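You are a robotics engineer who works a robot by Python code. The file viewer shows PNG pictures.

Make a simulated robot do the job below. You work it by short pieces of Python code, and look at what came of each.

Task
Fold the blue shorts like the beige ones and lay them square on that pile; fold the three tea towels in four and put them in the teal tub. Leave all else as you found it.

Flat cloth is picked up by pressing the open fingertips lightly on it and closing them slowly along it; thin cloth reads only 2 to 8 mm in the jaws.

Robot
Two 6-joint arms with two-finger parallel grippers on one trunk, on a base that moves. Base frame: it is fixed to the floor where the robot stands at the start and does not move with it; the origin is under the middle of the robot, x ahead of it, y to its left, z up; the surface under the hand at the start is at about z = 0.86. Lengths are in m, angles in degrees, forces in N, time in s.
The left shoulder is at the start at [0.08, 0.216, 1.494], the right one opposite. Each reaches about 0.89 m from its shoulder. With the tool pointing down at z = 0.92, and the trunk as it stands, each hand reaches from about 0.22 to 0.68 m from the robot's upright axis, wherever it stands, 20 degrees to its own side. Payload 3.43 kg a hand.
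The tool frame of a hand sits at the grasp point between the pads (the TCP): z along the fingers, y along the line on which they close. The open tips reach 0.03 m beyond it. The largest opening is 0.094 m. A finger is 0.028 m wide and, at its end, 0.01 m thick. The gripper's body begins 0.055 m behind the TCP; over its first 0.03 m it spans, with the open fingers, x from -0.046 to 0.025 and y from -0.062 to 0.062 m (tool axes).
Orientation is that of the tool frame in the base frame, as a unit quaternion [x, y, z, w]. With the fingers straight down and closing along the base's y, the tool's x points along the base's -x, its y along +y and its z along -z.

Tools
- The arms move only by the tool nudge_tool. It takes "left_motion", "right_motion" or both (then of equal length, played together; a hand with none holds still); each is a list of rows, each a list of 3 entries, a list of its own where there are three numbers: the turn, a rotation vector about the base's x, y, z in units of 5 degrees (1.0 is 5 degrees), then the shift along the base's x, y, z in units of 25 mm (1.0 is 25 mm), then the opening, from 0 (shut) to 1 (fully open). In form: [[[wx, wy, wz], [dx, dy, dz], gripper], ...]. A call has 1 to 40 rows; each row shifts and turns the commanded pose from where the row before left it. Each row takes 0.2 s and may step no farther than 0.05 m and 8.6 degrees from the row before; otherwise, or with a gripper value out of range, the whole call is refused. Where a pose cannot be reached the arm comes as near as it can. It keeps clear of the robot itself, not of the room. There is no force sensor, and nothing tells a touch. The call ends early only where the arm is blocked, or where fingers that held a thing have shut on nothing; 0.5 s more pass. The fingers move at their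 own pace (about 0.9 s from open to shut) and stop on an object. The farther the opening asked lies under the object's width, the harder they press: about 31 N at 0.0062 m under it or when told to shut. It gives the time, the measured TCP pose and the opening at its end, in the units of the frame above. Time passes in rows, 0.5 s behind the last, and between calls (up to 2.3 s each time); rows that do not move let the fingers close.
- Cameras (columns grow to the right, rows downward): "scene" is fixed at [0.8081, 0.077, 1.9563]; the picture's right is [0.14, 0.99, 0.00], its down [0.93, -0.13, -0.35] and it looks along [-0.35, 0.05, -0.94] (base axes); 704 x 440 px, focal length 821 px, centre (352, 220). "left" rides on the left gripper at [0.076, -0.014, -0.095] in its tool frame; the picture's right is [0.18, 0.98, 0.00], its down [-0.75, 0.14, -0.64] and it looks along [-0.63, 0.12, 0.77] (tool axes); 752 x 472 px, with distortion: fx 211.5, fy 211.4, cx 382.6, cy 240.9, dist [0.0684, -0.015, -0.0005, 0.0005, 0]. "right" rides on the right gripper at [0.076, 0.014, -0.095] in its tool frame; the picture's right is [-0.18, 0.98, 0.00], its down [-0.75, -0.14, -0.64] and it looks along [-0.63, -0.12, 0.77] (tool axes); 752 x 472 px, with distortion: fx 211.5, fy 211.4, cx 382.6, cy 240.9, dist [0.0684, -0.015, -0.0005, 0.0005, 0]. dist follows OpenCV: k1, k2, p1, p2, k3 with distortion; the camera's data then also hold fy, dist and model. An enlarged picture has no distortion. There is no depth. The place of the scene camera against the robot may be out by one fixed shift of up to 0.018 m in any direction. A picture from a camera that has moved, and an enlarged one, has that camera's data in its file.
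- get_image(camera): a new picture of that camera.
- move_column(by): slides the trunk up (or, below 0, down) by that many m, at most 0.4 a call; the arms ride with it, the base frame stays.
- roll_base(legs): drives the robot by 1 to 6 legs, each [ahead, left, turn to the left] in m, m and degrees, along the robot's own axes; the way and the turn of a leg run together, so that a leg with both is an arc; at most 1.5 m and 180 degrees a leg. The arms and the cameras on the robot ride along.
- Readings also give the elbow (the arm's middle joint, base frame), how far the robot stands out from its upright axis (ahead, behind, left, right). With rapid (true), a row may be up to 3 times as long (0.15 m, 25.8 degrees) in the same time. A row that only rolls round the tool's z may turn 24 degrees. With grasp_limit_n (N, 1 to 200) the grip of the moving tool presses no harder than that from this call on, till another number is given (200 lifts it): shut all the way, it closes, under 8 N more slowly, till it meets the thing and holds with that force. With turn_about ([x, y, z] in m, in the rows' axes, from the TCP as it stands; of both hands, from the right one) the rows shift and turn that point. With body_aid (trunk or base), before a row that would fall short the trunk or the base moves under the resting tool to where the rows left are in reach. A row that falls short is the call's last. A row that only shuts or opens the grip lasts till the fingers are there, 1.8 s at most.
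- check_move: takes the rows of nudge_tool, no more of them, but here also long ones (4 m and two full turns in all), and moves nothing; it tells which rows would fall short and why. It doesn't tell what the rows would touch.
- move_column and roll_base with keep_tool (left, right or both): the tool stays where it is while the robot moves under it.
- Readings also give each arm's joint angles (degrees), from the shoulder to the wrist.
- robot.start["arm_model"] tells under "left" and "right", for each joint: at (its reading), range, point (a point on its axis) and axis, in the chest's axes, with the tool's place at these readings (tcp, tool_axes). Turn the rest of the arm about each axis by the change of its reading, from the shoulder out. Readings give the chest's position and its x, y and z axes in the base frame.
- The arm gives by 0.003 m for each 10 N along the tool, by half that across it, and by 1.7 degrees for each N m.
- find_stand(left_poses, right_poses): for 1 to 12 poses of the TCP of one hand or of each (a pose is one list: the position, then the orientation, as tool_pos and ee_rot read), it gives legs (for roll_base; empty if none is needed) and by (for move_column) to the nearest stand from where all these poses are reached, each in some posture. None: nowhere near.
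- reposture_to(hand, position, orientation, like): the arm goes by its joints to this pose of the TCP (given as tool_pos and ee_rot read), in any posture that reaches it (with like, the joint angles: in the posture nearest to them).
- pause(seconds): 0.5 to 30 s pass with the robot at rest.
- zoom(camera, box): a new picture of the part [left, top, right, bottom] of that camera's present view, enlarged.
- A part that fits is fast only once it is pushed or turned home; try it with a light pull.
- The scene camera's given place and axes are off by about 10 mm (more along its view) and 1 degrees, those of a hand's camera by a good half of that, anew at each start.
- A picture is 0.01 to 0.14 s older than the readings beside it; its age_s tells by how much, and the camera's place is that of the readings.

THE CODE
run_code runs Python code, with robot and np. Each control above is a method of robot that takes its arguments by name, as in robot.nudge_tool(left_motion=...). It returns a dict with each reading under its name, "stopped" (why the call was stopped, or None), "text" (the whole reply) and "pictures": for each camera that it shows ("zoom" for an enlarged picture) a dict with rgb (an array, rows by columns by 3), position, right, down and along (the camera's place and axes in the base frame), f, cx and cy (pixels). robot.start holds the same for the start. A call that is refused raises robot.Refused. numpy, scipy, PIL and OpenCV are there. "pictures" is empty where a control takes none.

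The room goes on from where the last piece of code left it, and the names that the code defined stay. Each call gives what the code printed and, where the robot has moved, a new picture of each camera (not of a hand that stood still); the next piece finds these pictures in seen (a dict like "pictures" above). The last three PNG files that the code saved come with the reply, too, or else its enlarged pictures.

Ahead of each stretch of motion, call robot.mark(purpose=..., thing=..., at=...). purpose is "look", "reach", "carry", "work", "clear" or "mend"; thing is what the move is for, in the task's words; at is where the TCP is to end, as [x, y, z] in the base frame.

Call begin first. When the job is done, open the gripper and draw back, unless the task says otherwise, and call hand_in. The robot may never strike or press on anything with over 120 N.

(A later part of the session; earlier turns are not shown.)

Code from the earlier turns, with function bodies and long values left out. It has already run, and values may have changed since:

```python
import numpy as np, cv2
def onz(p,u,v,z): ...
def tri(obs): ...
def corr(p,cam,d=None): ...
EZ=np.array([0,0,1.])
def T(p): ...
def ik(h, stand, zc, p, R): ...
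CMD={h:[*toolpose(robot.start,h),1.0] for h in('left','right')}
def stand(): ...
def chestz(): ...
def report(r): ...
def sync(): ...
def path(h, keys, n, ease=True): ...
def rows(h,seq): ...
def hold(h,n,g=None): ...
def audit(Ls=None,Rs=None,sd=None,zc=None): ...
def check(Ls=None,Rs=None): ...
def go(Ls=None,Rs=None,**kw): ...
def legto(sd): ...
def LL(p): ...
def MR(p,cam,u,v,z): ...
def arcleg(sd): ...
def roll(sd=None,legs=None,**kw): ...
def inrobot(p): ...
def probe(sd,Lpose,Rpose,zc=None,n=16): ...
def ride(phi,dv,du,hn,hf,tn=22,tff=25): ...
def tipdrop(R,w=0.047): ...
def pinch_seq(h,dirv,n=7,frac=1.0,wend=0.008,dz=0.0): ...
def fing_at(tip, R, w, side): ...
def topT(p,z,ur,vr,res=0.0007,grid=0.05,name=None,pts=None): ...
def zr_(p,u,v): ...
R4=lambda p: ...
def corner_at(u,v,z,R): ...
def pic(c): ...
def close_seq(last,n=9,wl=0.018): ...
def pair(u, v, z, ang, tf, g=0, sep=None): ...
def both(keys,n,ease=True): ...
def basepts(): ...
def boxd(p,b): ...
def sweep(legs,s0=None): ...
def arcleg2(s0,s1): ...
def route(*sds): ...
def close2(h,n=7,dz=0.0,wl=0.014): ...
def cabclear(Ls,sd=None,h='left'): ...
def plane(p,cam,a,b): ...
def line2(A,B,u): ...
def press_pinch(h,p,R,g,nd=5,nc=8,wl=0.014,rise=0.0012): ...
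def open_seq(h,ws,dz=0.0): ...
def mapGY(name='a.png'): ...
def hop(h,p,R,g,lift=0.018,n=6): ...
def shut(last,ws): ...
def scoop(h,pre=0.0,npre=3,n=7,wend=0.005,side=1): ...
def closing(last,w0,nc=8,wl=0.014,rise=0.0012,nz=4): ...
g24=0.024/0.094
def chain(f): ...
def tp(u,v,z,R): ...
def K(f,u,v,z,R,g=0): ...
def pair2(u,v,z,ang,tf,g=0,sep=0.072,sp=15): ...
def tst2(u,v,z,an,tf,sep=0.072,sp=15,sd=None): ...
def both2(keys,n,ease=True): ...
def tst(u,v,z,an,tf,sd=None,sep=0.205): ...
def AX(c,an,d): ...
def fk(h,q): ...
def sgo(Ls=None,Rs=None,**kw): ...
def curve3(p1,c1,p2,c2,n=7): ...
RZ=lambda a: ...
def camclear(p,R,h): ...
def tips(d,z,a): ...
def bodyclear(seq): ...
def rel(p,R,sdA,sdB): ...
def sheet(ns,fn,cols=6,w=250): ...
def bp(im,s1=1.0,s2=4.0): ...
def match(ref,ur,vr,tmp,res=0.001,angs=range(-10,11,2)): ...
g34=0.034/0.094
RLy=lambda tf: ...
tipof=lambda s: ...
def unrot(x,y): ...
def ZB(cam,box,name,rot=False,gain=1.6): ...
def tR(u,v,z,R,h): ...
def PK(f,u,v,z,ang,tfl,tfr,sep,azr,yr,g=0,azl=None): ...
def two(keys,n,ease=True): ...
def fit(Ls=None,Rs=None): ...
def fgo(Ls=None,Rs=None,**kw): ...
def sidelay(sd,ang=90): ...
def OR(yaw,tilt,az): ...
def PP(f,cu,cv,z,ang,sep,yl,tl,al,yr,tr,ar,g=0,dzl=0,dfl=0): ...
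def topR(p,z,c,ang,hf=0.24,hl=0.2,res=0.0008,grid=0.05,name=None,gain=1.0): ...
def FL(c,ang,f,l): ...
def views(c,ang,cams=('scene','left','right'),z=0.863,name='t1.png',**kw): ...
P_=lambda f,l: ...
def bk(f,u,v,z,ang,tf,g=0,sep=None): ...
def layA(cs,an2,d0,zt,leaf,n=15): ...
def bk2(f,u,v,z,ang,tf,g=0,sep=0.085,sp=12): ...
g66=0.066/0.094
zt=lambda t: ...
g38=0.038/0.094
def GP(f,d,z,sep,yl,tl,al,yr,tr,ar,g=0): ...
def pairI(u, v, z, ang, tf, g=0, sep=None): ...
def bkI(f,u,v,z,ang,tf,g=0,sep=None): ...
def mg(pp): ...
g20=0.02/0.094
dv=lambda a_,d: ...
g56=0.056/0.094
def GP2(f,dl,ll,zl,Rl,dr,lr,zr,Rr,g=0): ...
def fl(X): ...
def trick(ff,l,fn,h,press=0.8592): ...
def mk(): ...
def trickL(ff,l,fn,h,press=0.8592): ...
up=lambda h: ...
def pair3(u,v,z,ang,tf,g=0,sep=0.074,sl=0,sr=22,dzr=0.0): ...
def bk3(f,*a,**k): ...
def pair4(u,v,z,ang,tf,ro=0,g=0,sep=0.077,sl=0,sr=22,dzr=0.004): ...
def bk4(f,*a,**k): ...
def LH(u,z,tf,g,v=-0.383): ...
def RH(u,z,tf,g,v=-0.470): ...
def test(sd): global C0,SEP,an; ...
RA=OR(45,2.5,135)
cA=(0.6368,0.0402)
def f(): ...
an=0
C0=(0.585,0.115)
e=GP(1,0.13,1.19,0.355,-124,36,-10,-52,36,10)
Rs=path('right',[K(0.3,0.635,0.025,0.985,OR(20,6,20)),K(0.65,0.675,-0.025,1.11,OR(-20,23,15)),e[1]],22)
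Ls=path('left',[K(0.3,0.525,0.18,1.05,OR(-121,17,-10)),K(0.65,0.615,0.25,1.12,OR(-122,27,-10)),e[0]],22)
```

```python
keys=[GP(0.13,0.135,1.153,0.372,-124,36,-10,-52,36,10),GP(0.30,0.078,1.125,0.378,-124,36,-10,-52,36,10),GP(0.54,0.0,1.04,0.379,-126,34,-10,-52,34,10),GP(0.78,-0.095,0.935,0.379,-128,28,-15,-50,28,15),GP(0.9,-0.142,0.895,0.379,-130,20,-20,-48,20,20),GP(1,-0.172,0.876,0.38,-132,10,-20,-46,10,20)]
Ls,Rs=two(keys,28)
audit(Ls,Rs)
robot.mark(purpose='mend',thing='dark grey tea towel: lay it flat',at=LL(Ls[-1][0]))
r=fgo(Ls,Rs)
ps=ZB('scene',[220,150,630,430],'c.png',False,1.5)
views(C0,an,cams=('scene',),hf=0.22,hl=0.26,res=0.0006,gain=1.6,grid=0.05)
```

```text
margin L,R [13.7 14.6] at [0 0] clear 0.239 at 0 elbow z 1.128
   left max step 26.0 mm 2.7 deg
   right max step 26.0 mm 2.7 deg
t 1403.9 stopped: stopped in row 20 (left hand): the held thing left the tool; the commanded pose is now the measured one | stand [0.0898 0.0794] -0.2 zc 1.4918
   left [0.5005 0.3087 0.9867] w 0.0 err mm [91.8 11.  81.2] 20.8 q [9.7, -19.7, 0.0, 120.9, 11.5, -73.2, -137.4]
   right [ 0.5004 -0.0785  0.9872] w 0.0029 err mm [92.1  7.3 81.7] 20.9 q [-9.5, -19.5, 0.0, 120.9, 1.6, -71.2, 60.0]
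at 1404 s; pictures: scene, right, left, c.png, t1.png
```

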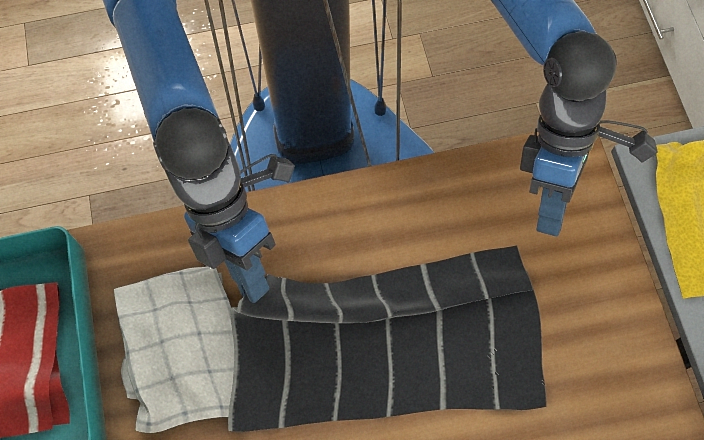

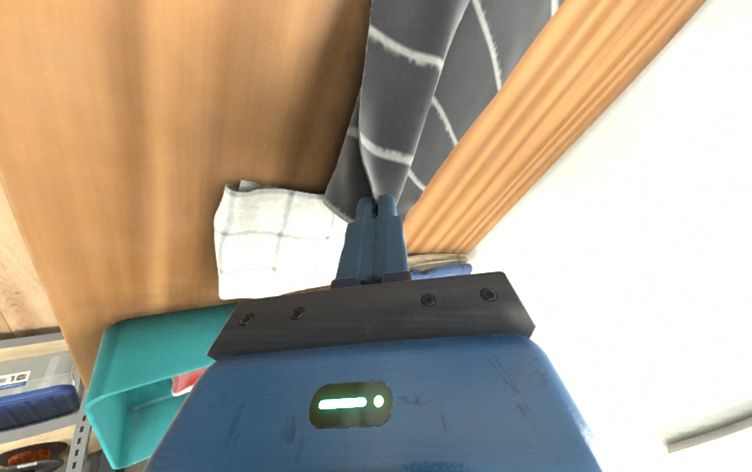

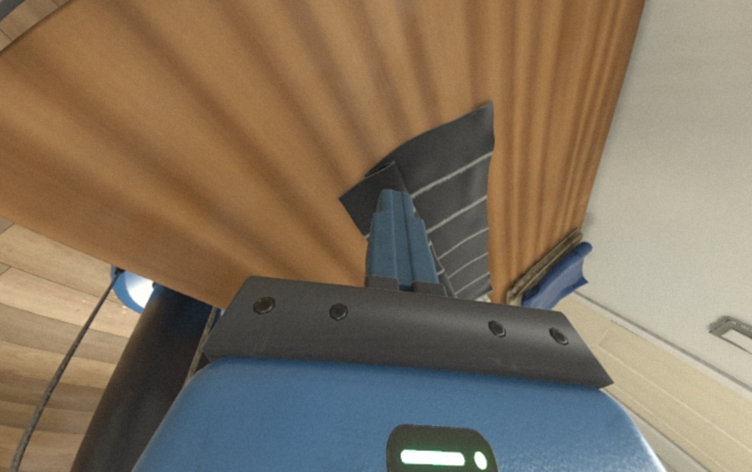

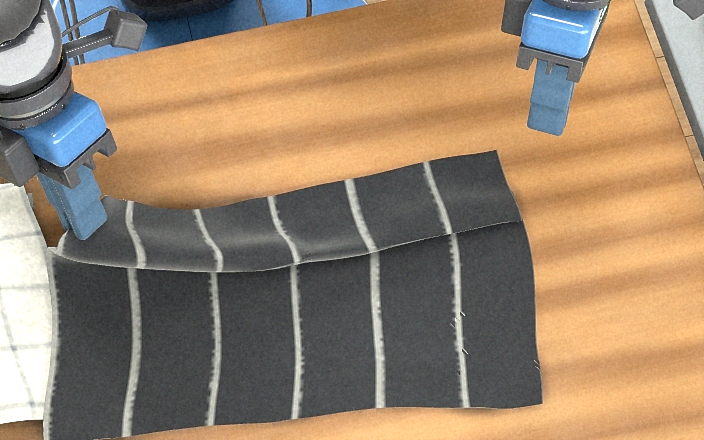

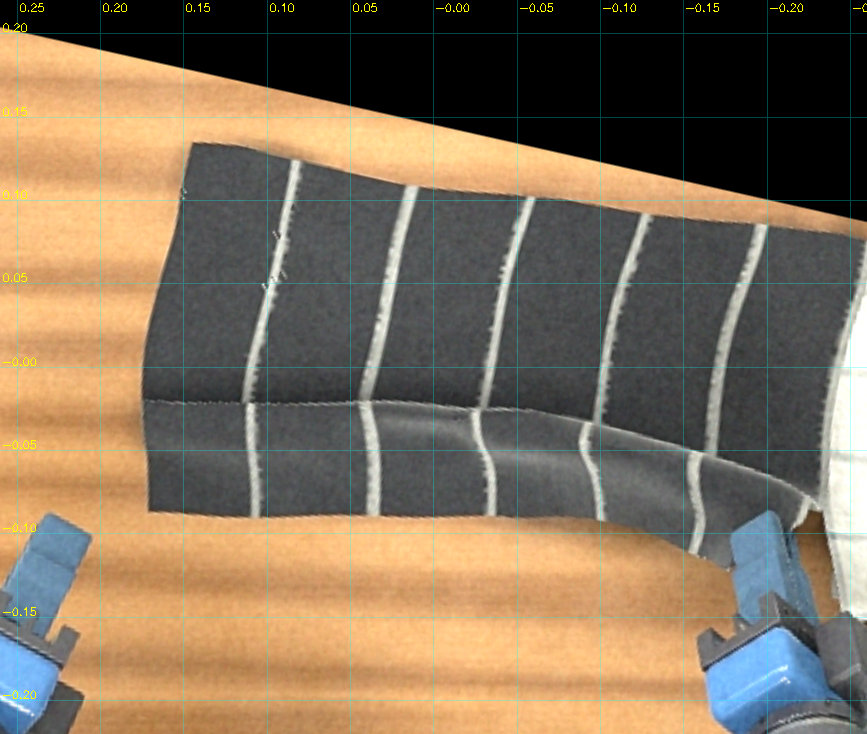

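```python
sync(); CMD['left'][2]=0; CMD['right'][2]=0
for h in CMD: print(h,np.round(T(tipof(CMD[h])),4))
b=ZB('left',[320,90,520,250],'b.png',rot=False,gain=1.9)
pl=corr(pic('left'),'left')
X,e=tri([(pl,341,200),(ps,497,151)]); print(np.round(T(X),4),e)
print(np.round(T(onz(ps,497,151,0.862)),4))
a=ZB('right',[300,120,480,260],'a.png',rot=False,gain=1.3)
ps3=ZB('scene',[190,270,300,440],'c.png',False,1.4)
```

```text
left [0.5152 0.3054 0.9608]
right [ 0.5152 -0.0753  0.9613]
[0.5    0.2866 0.8647] [0.0005506724724590253, 0.0005506724724591524]
[0.4997 0.2876 0.862 ]
at 1404 s; pictures: b.png, a.png, c.png
```

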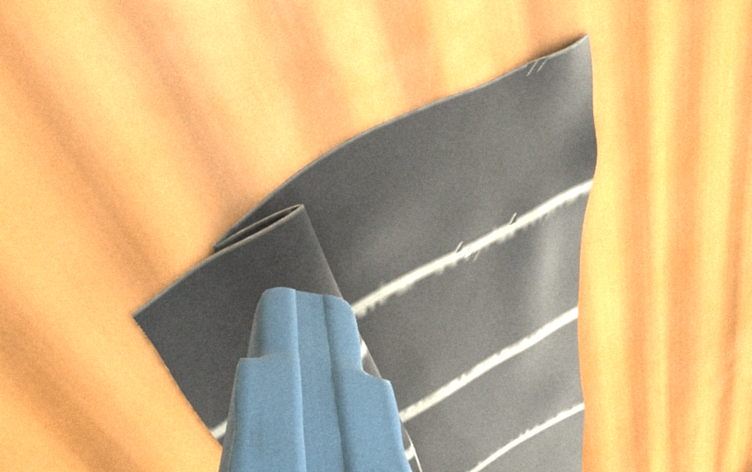

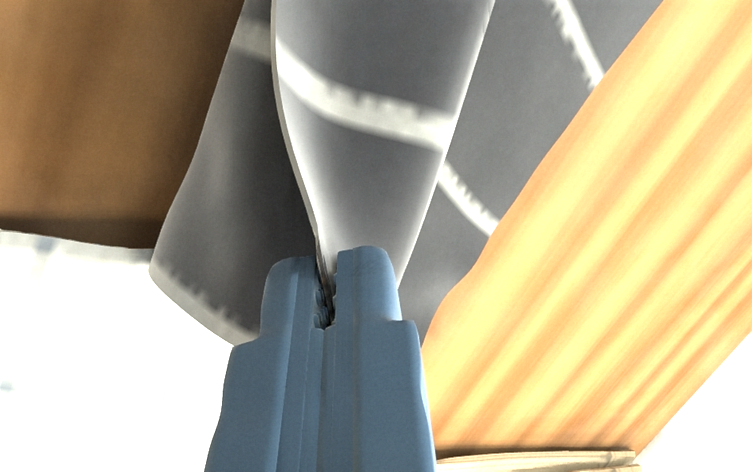

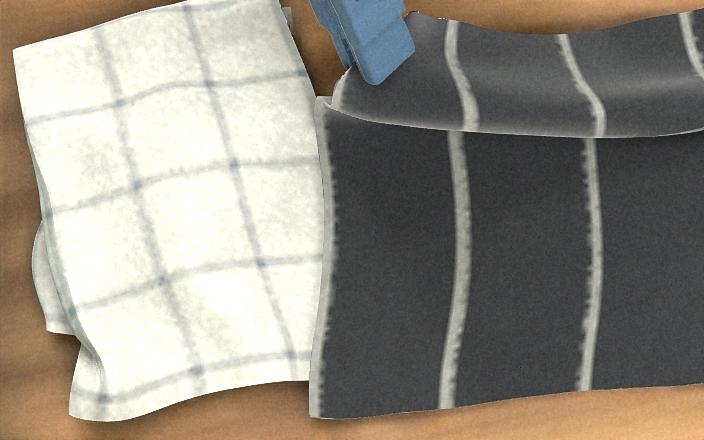

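```python
RB=OR(-135,2.5,-45); cB=FL((0.4997,0.2878),-45,0.0145,-0.002)
Ls=path('left',[K(0.6,cB[0]-0.001,cB[1]+0.002,0.895,OR(-134,6,-35),g38),K(0.83,*cB,0.873,RB,g38),K(1,*cB,0.8600,RB,g38)],10)
Ls+=closing(Ls[-1],0.038,nc=8,wl=0.012,rise=0.0,nz=4)
def f():
    CMD['left']=list(Ls[-1]); return path('left',[K(1,cB[0]-0.003,cB[1]-0.003,0.885,RB)],3)
Ls+=chain(f); audit(Ls,None)
robot.mark(purpose='mend',thing='dark grey tea towel: the corner that slipped',at=LL(tp(*cB,0.86,RB)))
r=fgo(Ls,None)
b=ZB('left',[310,120,490,250],'b.png',rot=True,gain=1.9)
```

```text
margin L,R [21.7 26.3] at [25  0] clear 0.236 at 9 elbow z 1.128
   left max step 13.4 mm 5.2 deg
t 1416.0 stopped: None | stand [0.0898 0.0794] -0.2 zc 1.4918
   left [0.5049 0.2741 0.9145] w 0.0021 err mm [ 0.2  0.1 -0.5] 0.1 q [-2.1, -4.6, 0.0, 99.8, 1.6, -93.4, -132.6]
   right [ 0.5006 -0.0783  0.9874] w 0.0029 err mm [0.2 0.2 0.2] 0.1 q [-9.5, -19.5, 0.0, 121.0, 1.6, -71.3, 60.0]
at 1416 s; pictures: scene, left, b.png
```

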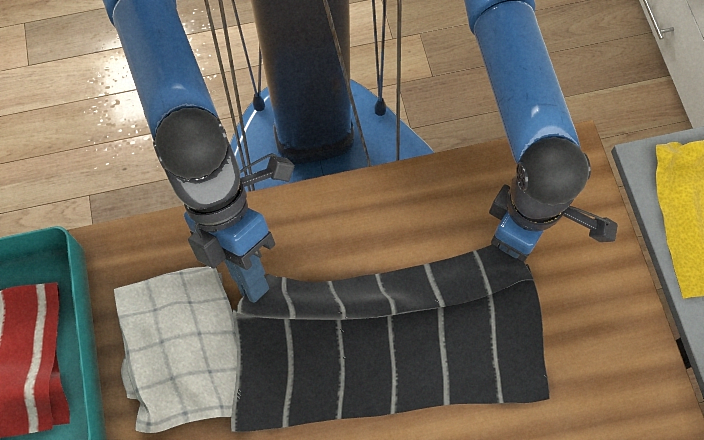

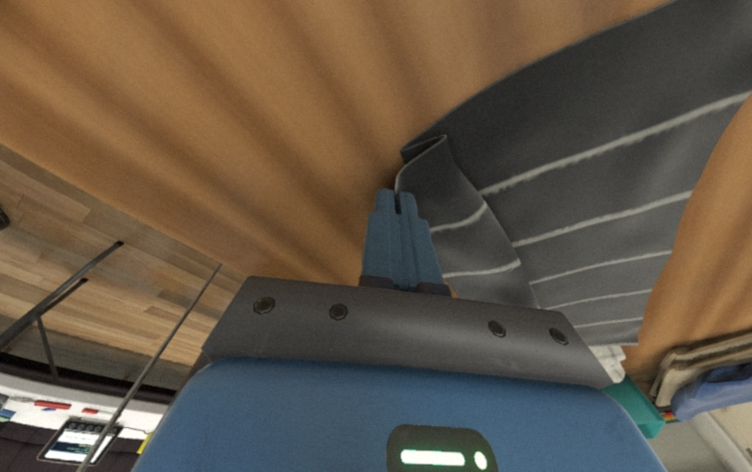

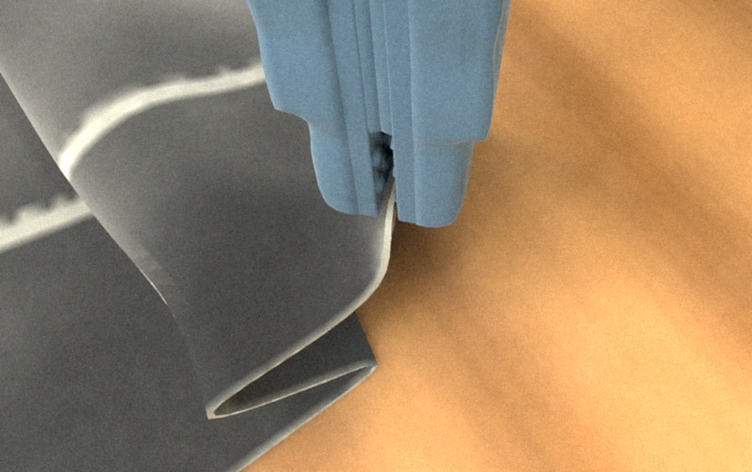

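```python
Ls=path('left',[K(0.42,0.515,0.315,0.985,OR(-130,18,-20)),K(0.78,0.448,0.328,0.922,OR(-131,16,-20)),K(1,0.405,0.33,0.876,OR(-133,9,-20))],17)
Rs=path('right',[K(0.42,0.505,-0.043,0.99,OR(-50,26,15)),K(0.78,0.445,-0.034,0.922,OR(-48,19,20)),K(1,0.403,-0.036,0.876,OR(-46,10,20))],17)
audit(Ls,Rs); print([round(float(np.linalg.norm(tipof(x)-tipof(y))),3) for x,y in zip(Ls,Rs)])
robot.mark(purpose='mend',thing='dark grey tea towel: lay it flat',at=LL(Ls[-1][0]))
r=fgo(Ls,Rs)
if r['stopped']: sync()
C0=(0.55,0.14)
ps=ZB('scene',[220,140,630,420],'c.png',False,1.5)
views(C0,0,cams=('scene',),hf=0.2,hl=0.28,res=0.0006,gain=1.6,grid=0.05)
```

```text
margin L,R [19.6 21.9] at [4 7] clear 0.237 at 0 elbow z 1.128
   left max step 23.6 mm 2.9 deg
   right max step 22.1 mm 2.3 deg
[0.356, 0.355, 0.355, 0.355, 0.356, 0.357, 0.358, 0.359, 0.359, 0.36, 0.361, 0.362, 0.362, 0.363, 0.364, 0.365, 0.366]
t 1419.9 stopped: None | stand [0.0898 0.0794] -0.2 zc 1.4918
   left [0.3999 0.3316 0.9055] w 0.0021 err mm [-0.7 -0.1 -0.1] 0.1 q [14.0, -24.0, 0.0, 113.9, 4.9, -82.4, -147.1]
   right [ 0.3977 -0.0377  0.9059] w 0.0029 err mm [-0.4  0.1  0.4] 0.3 q [-24.6, -22.7, 0.0, 113.0, -0.8, -80.1, 70.4]
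at 1420 s; pictures: scene, right, left, c.png, t1.png
```

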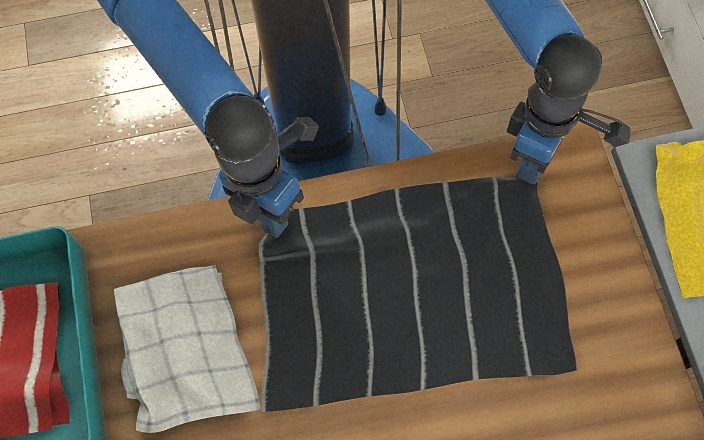

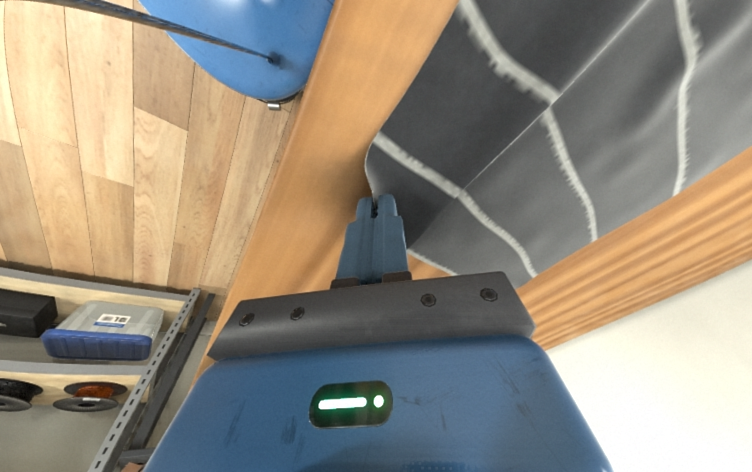

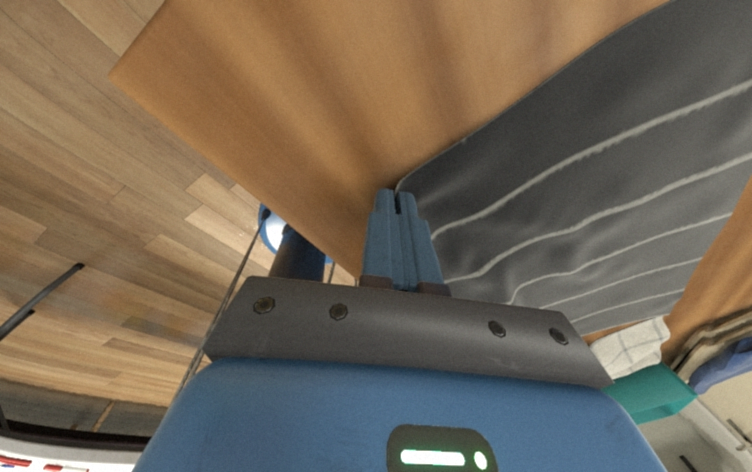

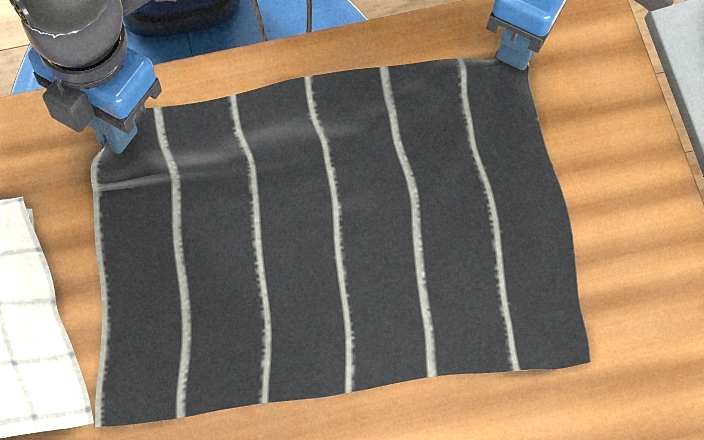

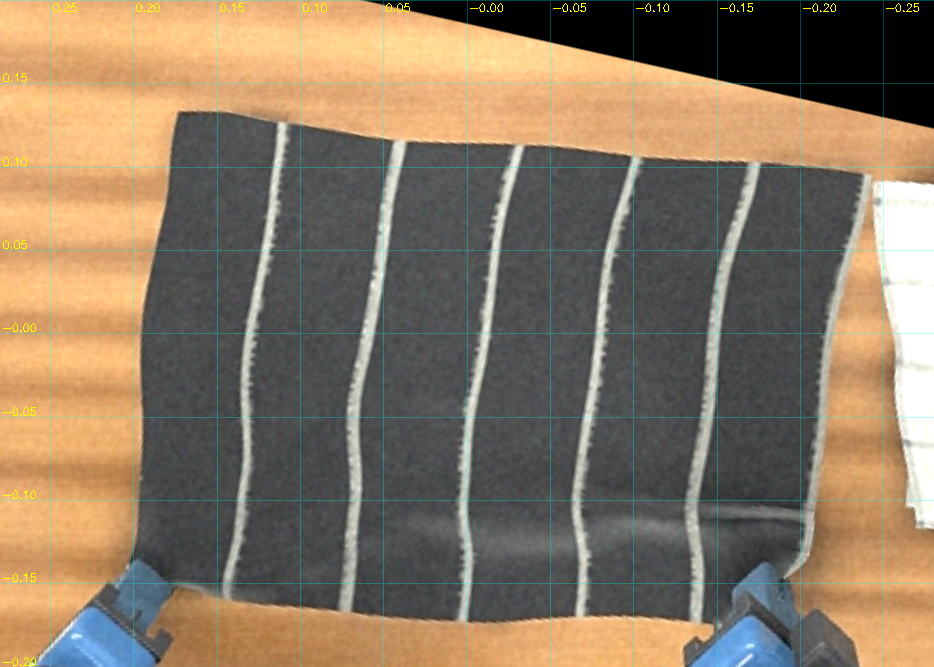

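```python
Rs=path('right',[K(0.5,0.386,-0.039,0.882,OR(-47,8,20)),K(1,0.373,-0.041,0.873,OR(-48,6,20))],6)
audit(None,Rs); print(np.linalg.norm(tipof(Rs[-1])-tipof(CMD['left'])))
robot.mark(purpose='mend',thing='dark grey tea towel: draw its ridge out',at=LL(Rs[-1][0]))
r=fgo(None,Rs)
if r['stopped']: sync()
views(C0,0,cams=('scene',),hf=0.22,hl=0.28,res=0.0006,gain=1.6,grid=0.05)
```

```text
margin L,R [25.2 31.4] at [0 4] clear 0.24 at 0 elbow z 1.144
   right max step 6.4 mm 0.9 deg
0.3723895809498435
t 1422.1 stopped: None | stand [0.0898 0.0794] -0.2 zc 1.4918
   left [0.4003 0.3316 0.9058] w 0.0021 err mm [-0.3 -0.   0.2] 0.2 q [14.0, -24.0, 0.0, 113.9, 4.8, -82.4, -147.1]
   right [ 0.37   -0.0425  0.9026] w 0.0029 err mm [ 0.  -0.4 -0.2] 0.4 q [-26.6, -24.5, 0.0, 114.0, -0.9, -83.7, 74.6]
at 1422 s; pictures: scene, right, t1.png
```

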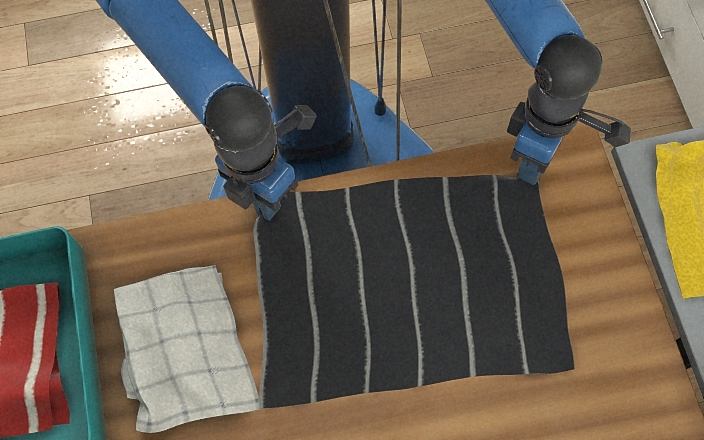

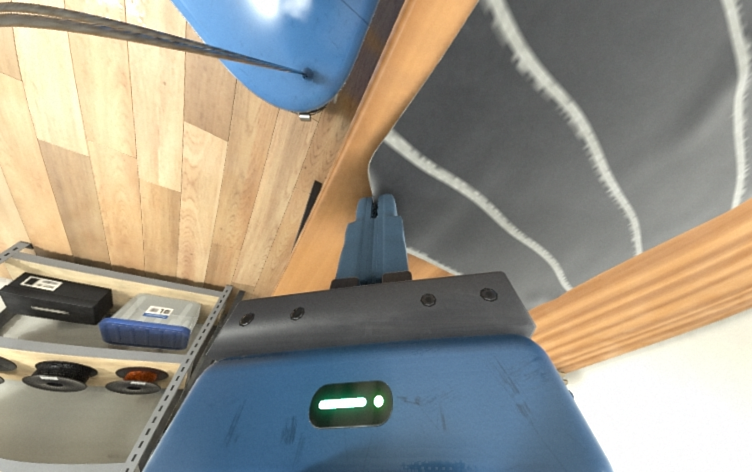

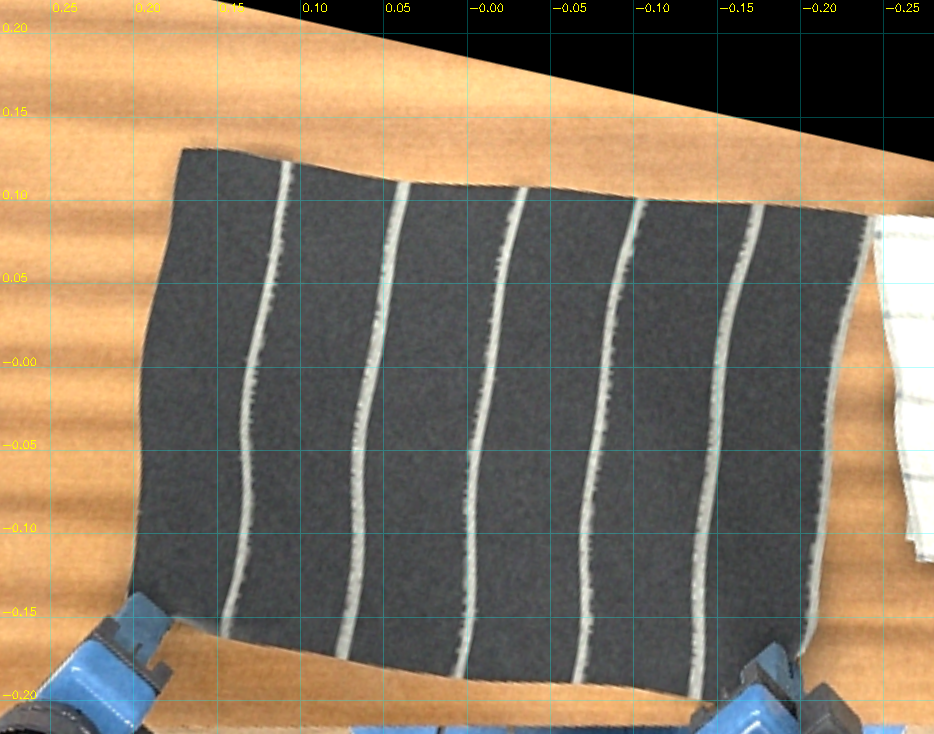

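```python
SEP=0.315; cp=(0.513,0.131); an1=-6.5
pL,RL,_=CMD['left']; pR,RR,_=CMD['right']
Ls=[(pL-EZ*0.003,RL,0.14),(pL-EZ*0.007,RL,g20)]; Rs=[(pR-EZ*0.002,RR,0.14),(pR-EZ*0.004,RR,g20)]
def f():
    CMD['left']=list(Ls[-1]); CMD['right']=list(Rs[-1])
    a_=path('left',[K(1,0.379,0.359,0.868,OR(-135,2,-20),g20)],5); b_=path('right',[K(1,0.342,-0.068,0.868,OR(-48,2,20),g20)],5)
    CMD['left']=list(a_[-1]); CMD['right']=list(b_[-1])
    e=bk(1,*cp,0.885,an1,0,g56)
    c=path('left',[K(0.2,0.384,0.356,0.905,OR(-130,2,0),0.3),K(0.75,0.495,0.303,0.915,OR(-105,0,0),g56),e[0]],18,ease=False)
    d=path('right',[K(0.2,0.347,-0.066,0.905,OR(-24,2,0),0.3),K(0.75,0.46,-0.037,0.915,OR(53,0,0),g56),e[1]],18,ease=False)
    return a_+c,b_+d
a_,b_=chain(f); Ls+=a_; Rs+=b_
audit(Ls,Rs)
robot.mark(purpose='reach',thing='dark grey tea towel: let go, then its middle line',at=LL(Ls[-1][0]))
r=fgo(Ls,Rs)
views(cp,an1,hf=0.19,hl=0.25,res=0.0009,gain=1.4,grid=0.025)
```

```text
margin L,R [14.4 14.4] at [19 20] clear 0.214 at 24 elbow z 1.128
   left max step 16.0 mm 2.8 deg
   right max step 15.2 mm 8.1 deg
t 1427.7 stopped: None | stand [0.0898 0.0794] -0.2 zc 1.4918
   left [0.5316 0.288  0.915 ] w 0.0551 err mm [0.8 0.6 0. ] 0.3 q [-0.6, 0.4, 0.0, 94.5, 0.1, -94.8, -95.8]
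   right [ 0.4955 -0.027   0.9149] w 0.0543 err mm [ 0.5 -1.5 -0.1] 0.2 q [-19.0, -2.3, 0.0, 97.5, 0.1, -94.9, -64.6]
at 1428 s; pictures: scene, right, left, t1.png
```

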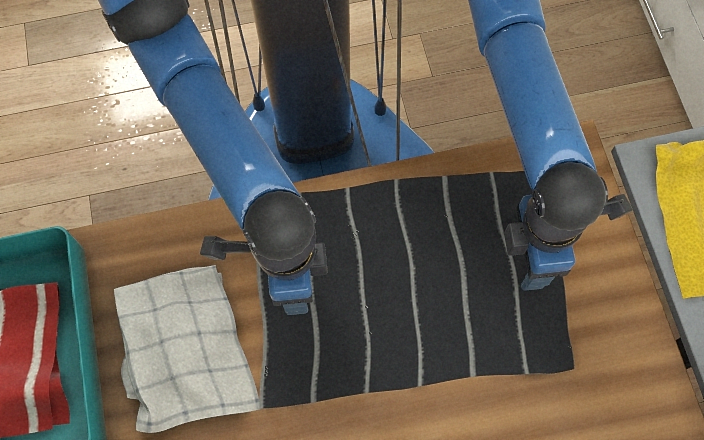

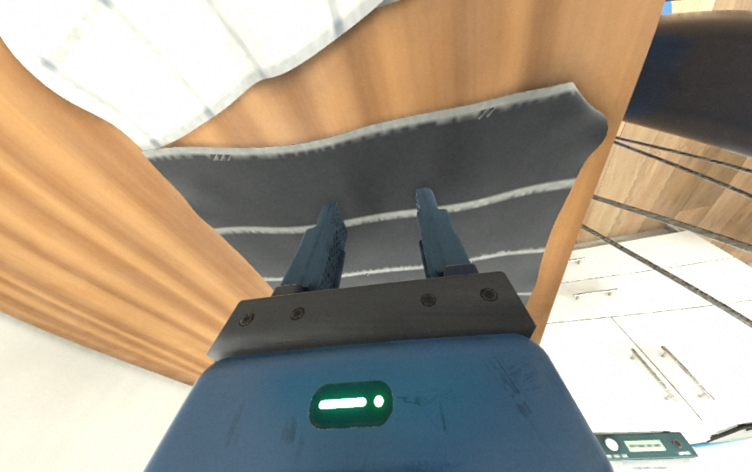

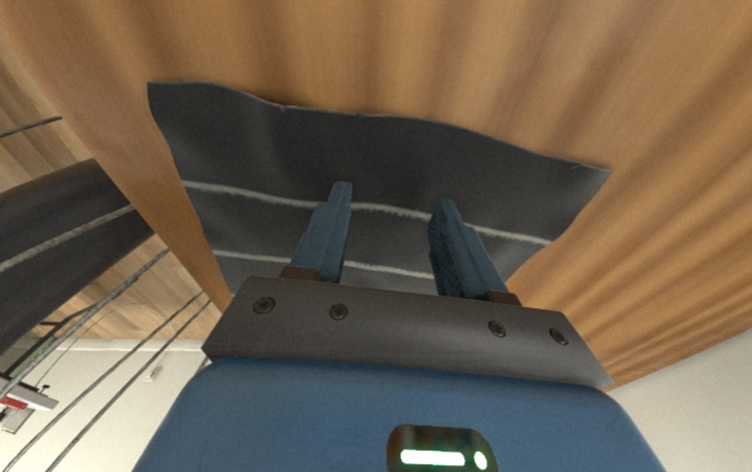

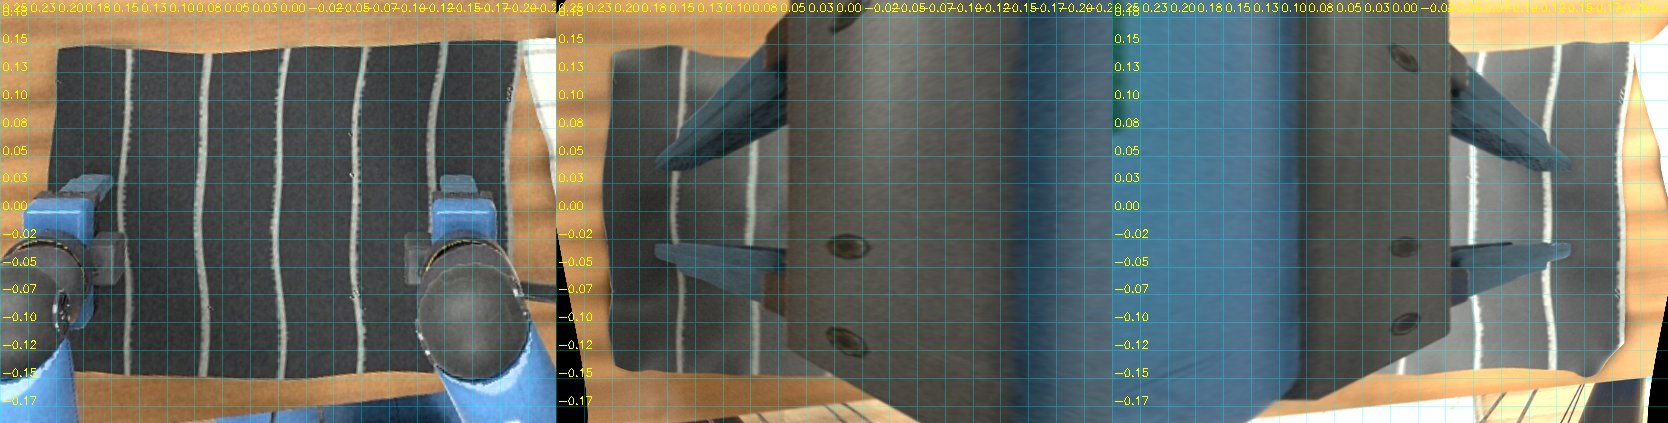

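```python
cq=FL(cp,an1,0.0012,0.0)
(pl_,Rl_,_),(pr_,Rr_,_)=pair(*cq,0.8597,-6.2,0,g56)
Ls=press_pinch('left',pl_,Rl_,g56,nd=4,nc=9,rise=0.0008); Rs=press_pinch('right',pr_,Rr_,g56,nd=4,nc=9,rise=0.0008)
robot.mark(purpose='reach',thing='dark grey tea towel: pinch its middle line',at=LL(pl_))
r=fgo(Ls,Rs)
```

```text
t 1433.9 stopped: None | stand [0.0898 0.0794] -0.2 zc 1.4918
   left [0.5318 0.2878 0.8916] w 0.0021 err mm [0.6 0.4 1.1] 0.3 q [-0.7, 0.7, 0.0, 89.9, 0.0, -90.6, -95.6]
   right [ 0.4975 -0.0264  0.8915] w 0.0021 err mm [ 0.4 -0.6  1. ] 0.3 q [-18.9, -1.6, 0.0, 92.5, 0.2, -90.8, -65.3]
at 1434 s; pictures: scene, right, left
```

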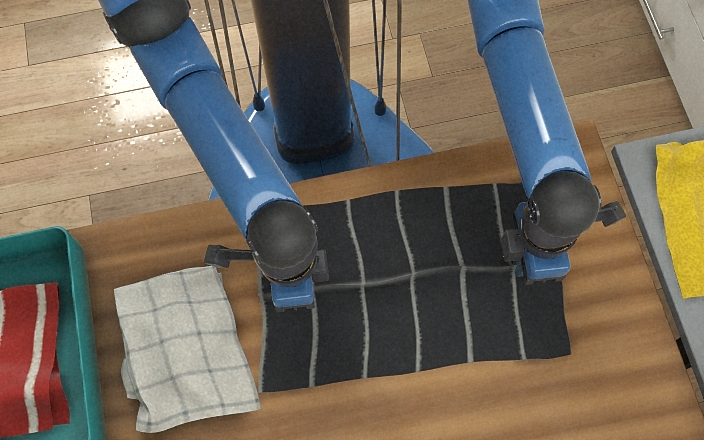

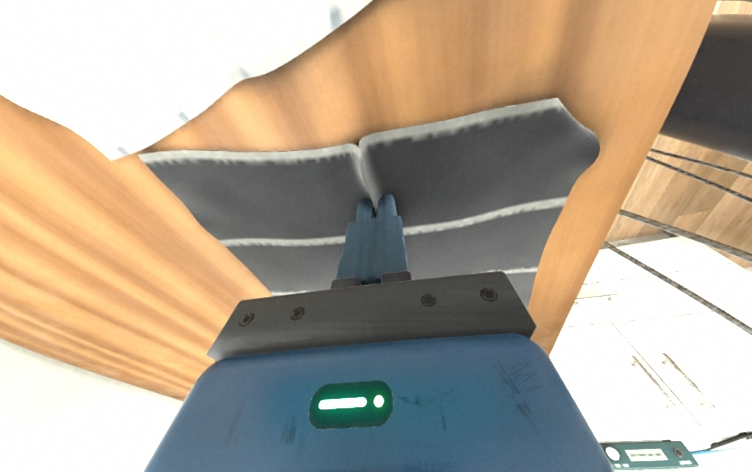

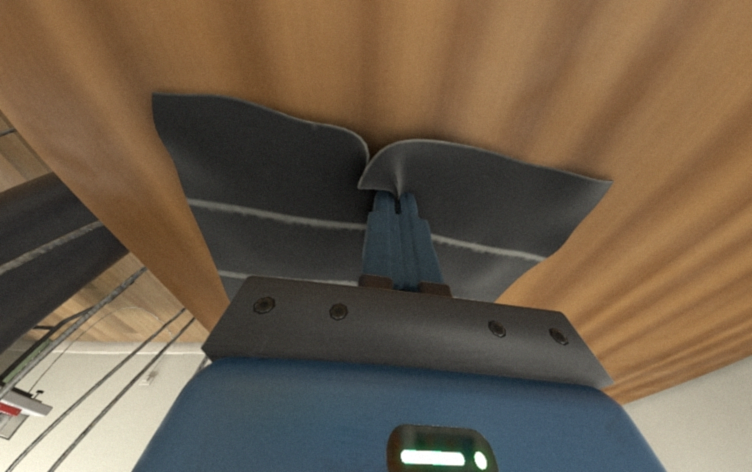

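```python
cs=(0.585,0.148); a1=35; SEP=0.321
Ls,Rs=two([bk(0.2,0.516,0.132,0.905,-5,2,0,0.317),bk(0.52,0.545,0.15,0.98,5,9,0,0.319),bk(1,*AX(cs,a1,0.08),1.03,a1,22)],16)
audit(Ls,Rs)
robot.mark(purpose='work',thing='dark grey tea towel: first fold',at=LL(Ls[-1][0]))
r=fgo(Ls,Rs)
if r['stopped']: sync()
a=ZB('right',[330,60,500,290],'a.png',rot=False,gain=1.3)
b=ZB('left',[280,50,450,290],'b.png',rot=False,gain=1.8)
```

```text
margin L,R [12.1 12.8] at [8 7] clear 0.205 at 15 elbow z 1.128
   left max step 19.8 mm 4.8 deg
   right max step 29.0 mm 4.8 deg
t 1437.6 stopped: None | stand [0.0898 0.0794] -0.2 zc 1.4918
   left [0.5506 0.3188 1.0585] w 0.0021 err mm [1.4 0.  0.7] 0.3 q [-3.2, -2.7, 0.0, 121.6, -13.7, -100.9, -56.6]
   right [0.7342 0.0557 1.0581] w 0.0021 err mm [ 0.9 -0.2  0.3] 0.4 q [-16.7, 29.0, 0.0, 77.8, 7.0, -86.0, -107.8]
at 1439 s; pictures: scene, right, left, a.png, b.png
```

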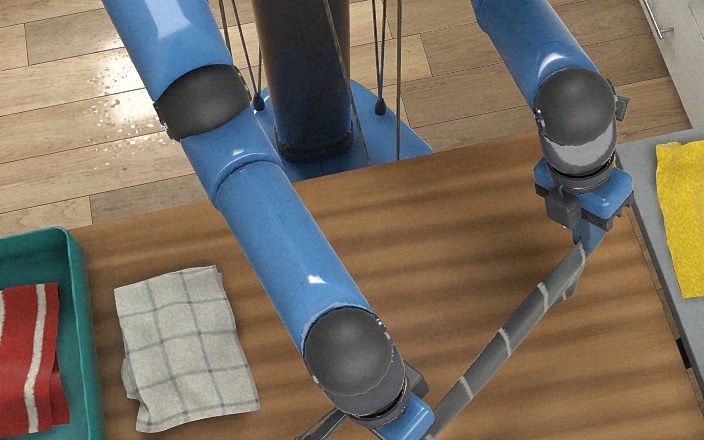

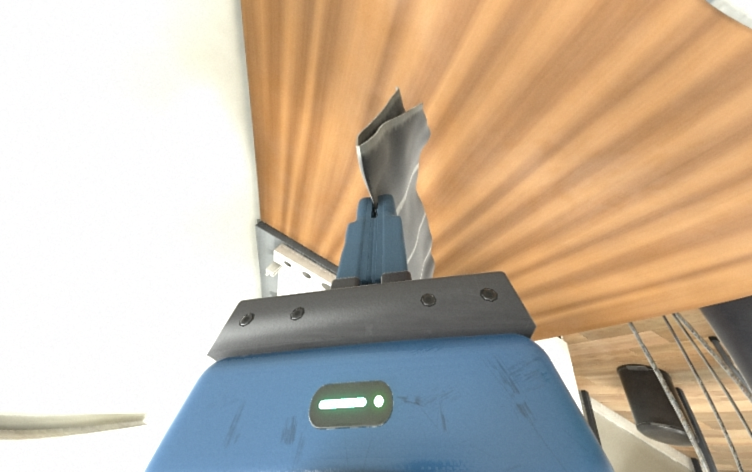

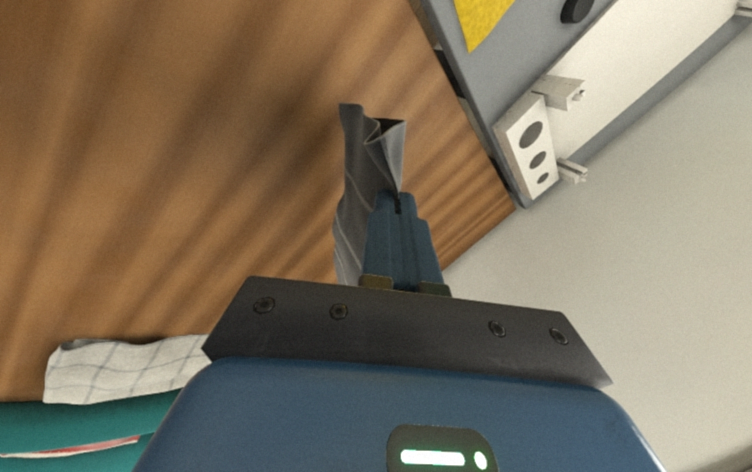

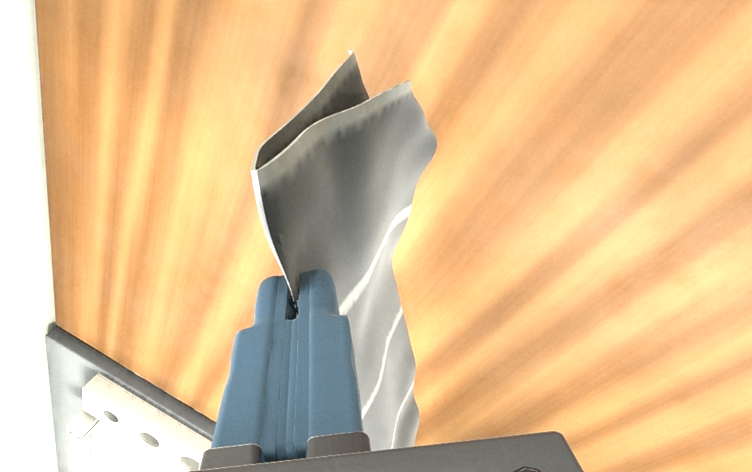

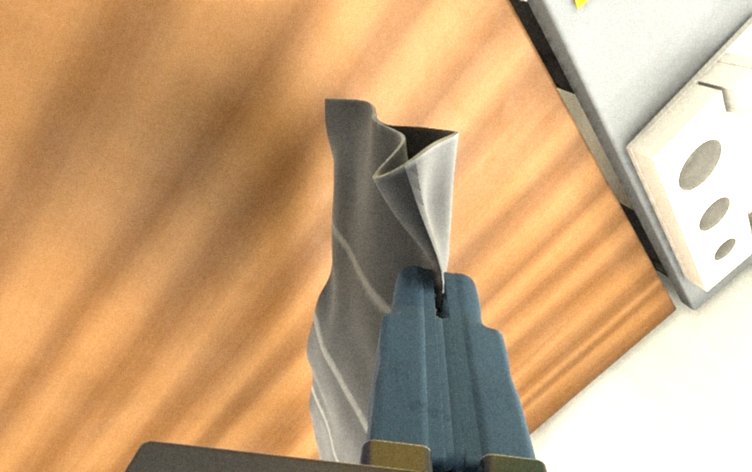

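```python
keys=[bk(0.15,*AX(cs,a1,0.078),1.0,a1,24),bk(0.43,*AX(cs,a1,0.02),0.98,a1,28),bk(0.75,*AX(cs,a1,-0.042),0.92,a1,32),bk(1,*AX(cs,a1,-0.088),0.877,a1,34)]
Ls,Rs=two(keys,15)
audit(Ls,Rs)
robot.mark(purpose='work',thing='dark grey tea towel: first fold',at=LL(Ls[-1][0]))
r=fgo(Ls,Rs)
if r['stopped']: sync()
views(AX(cs,a1,-0.025),a1,hf=0.13,hl=0.25,res=0.0009,gain=1.5)
ps=ZB('scene',[310,200,640,430],'c.png',False,1.7)
```

```text
margin L,R [16.5 31.4] at [0 0] clear 0.179 at 14 elbow z 1.128
   left max step 23.9 mm 1.2 deg
   right max step 23.9 mm 1.2 deg
t 1443.0 stopped: None | stand [0.0898 0.0794] -0.2 zc 1.4918
   left [0.4076 0.2193 0.9031] w 0.0021 err mm [ 0.5 -0.1  1.2] 0.2 q [-44.3, -23.8, 0.0, 107.4, -33.9, -78.8, -5.5]
   right [ 0.5912 -0.0445  0.9028] w 0.0021 err mm [ 0.  -0.9  0.9] 0.3 q [-4.9, -3.7, 0.0, 90.5, 19.5, -58.3, -126.4]
at 1443 s; pictures: scene, right, left, t1.png, c.png
```

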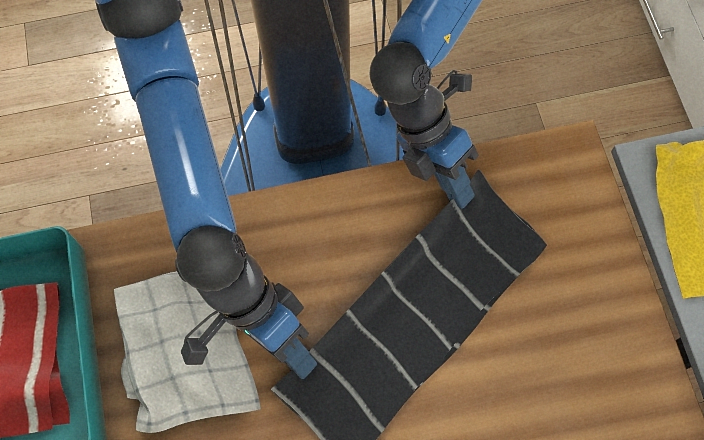

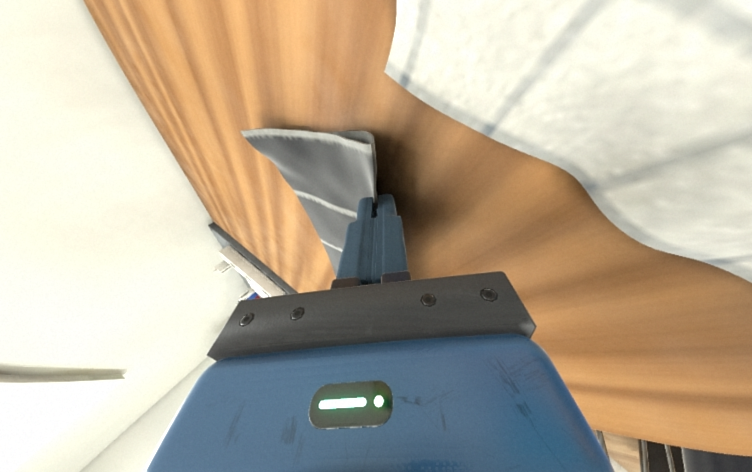

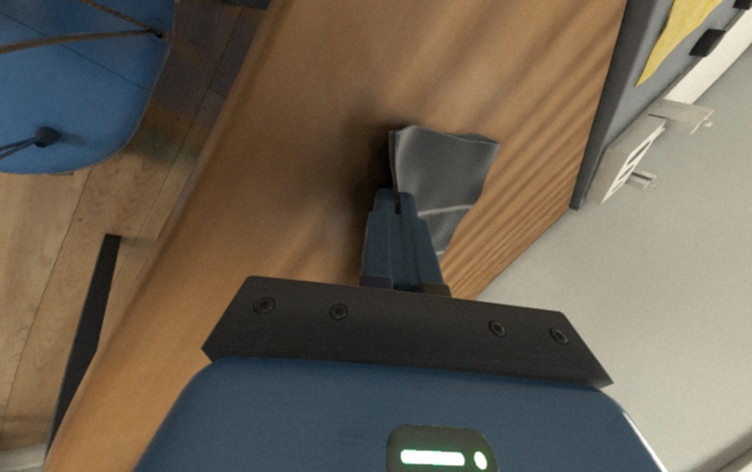

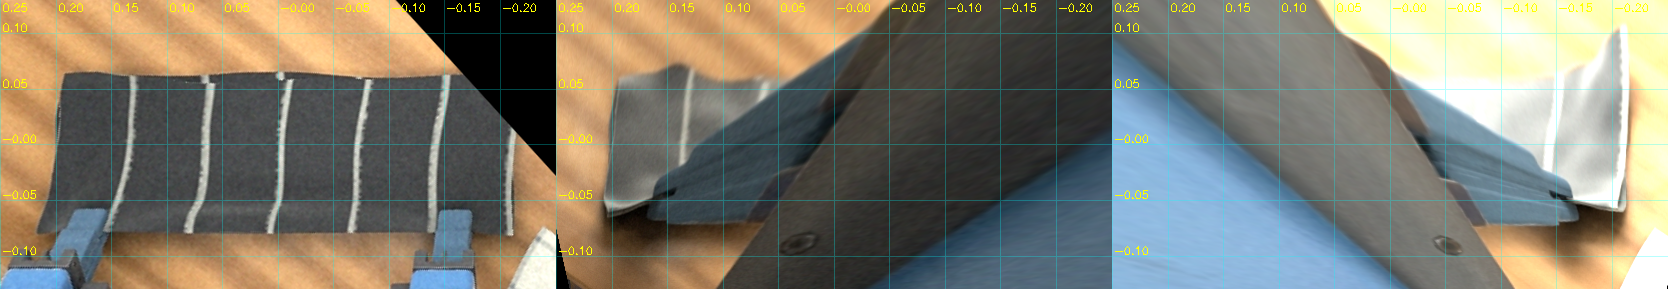

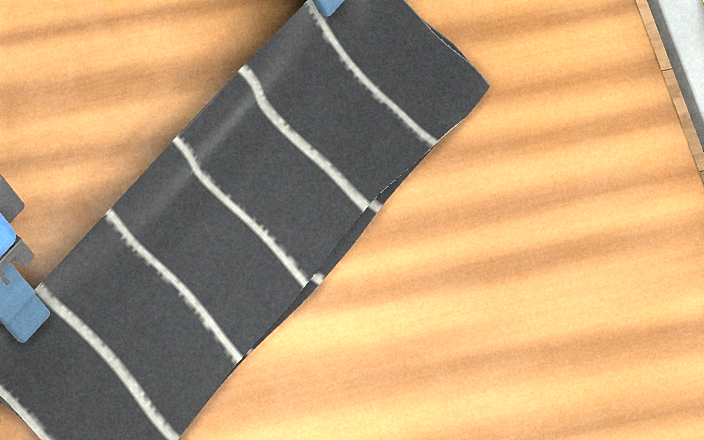

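```python
a3=a1-90; c2=FL(AX(cs,a1,-0.025),a1,-0.018,-0.002); print(c2)
pL,RL,_=CMD['left']; pR,RR,_=CMD['right']
Ls=[(pL,RL,x) for x in(0.15,g24,g24)]; Rs=[(pR,RR,x) for x in(0.15,g24,g24)]
def f():
    CMD['left']=list(Ls[-1]); CMD['right']=list(Rs[-1])
    k1=bk(0.16,*AX(cs,a1,-0.105),0.898,a1,27,g24); k2=bk(0.33,*AX(cs,a1,-0.087),0.95,a1,12,g34)
    kl=K(0.66,0.52,0.22,0.955,OR(-100,5,-30),0.55); kr=K(0.66,0.565,0.015,0.955,OR(80,12,30),0.55)
    return two([k1,k2,(kl,kr),bk3(1,*c2,0.895,a3,0,g66,dzr=0.005)],22,ease=False)
a_,b_=chain(f); Ls+=a_; Rs+=b_
audit(Ls,Rs); print(min(ik('left',stand(),chestz(),p,R)['q'][0] for p,R,g in Ls))
robot.mark(purpose='reach',thing='dark grey tea towel: let go, then the middle of the strip',at=LL(Ls[-1][0]))
r=fgo(Ls,Rs)
views(c2,a3,hf=0.24,hl=0.12,gain=1.4,grid=0.025,res=0.0006,z=0.864)
```

```text
(np.float64(0.5509236149682754), np.float64(0.12169790914832701))
margin L,R [11.7 19.6] at [18 12] clear 0.022 at 24 elbow z 1.128
   left max step 20.6 mm 8.1 deg
   right max step 20.9 mm 8.0 deg
-45.36771489028634
t 1449.2 stopped: None | stand [0.0898 0.0794] -0.2 zc 1.4918
   left [0.5814 0.1435 0.9254] w 0.0642 err mm [0.1 0.5 0.4] 0.1 q [-19.9, 12.8, 0.0, 80.9, 0.0, -93.7, -124.9]
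   right [0.5119 0.0933 0.9284] w 0.0658 err mm [ 0.6 -0.7  0.6] 0.1 q [-34.2, -3.4, 0.0, 98.4, 0.3, -72.8, -0.9]
at 1449 s; pictures: scene, right, left, t1.png
```

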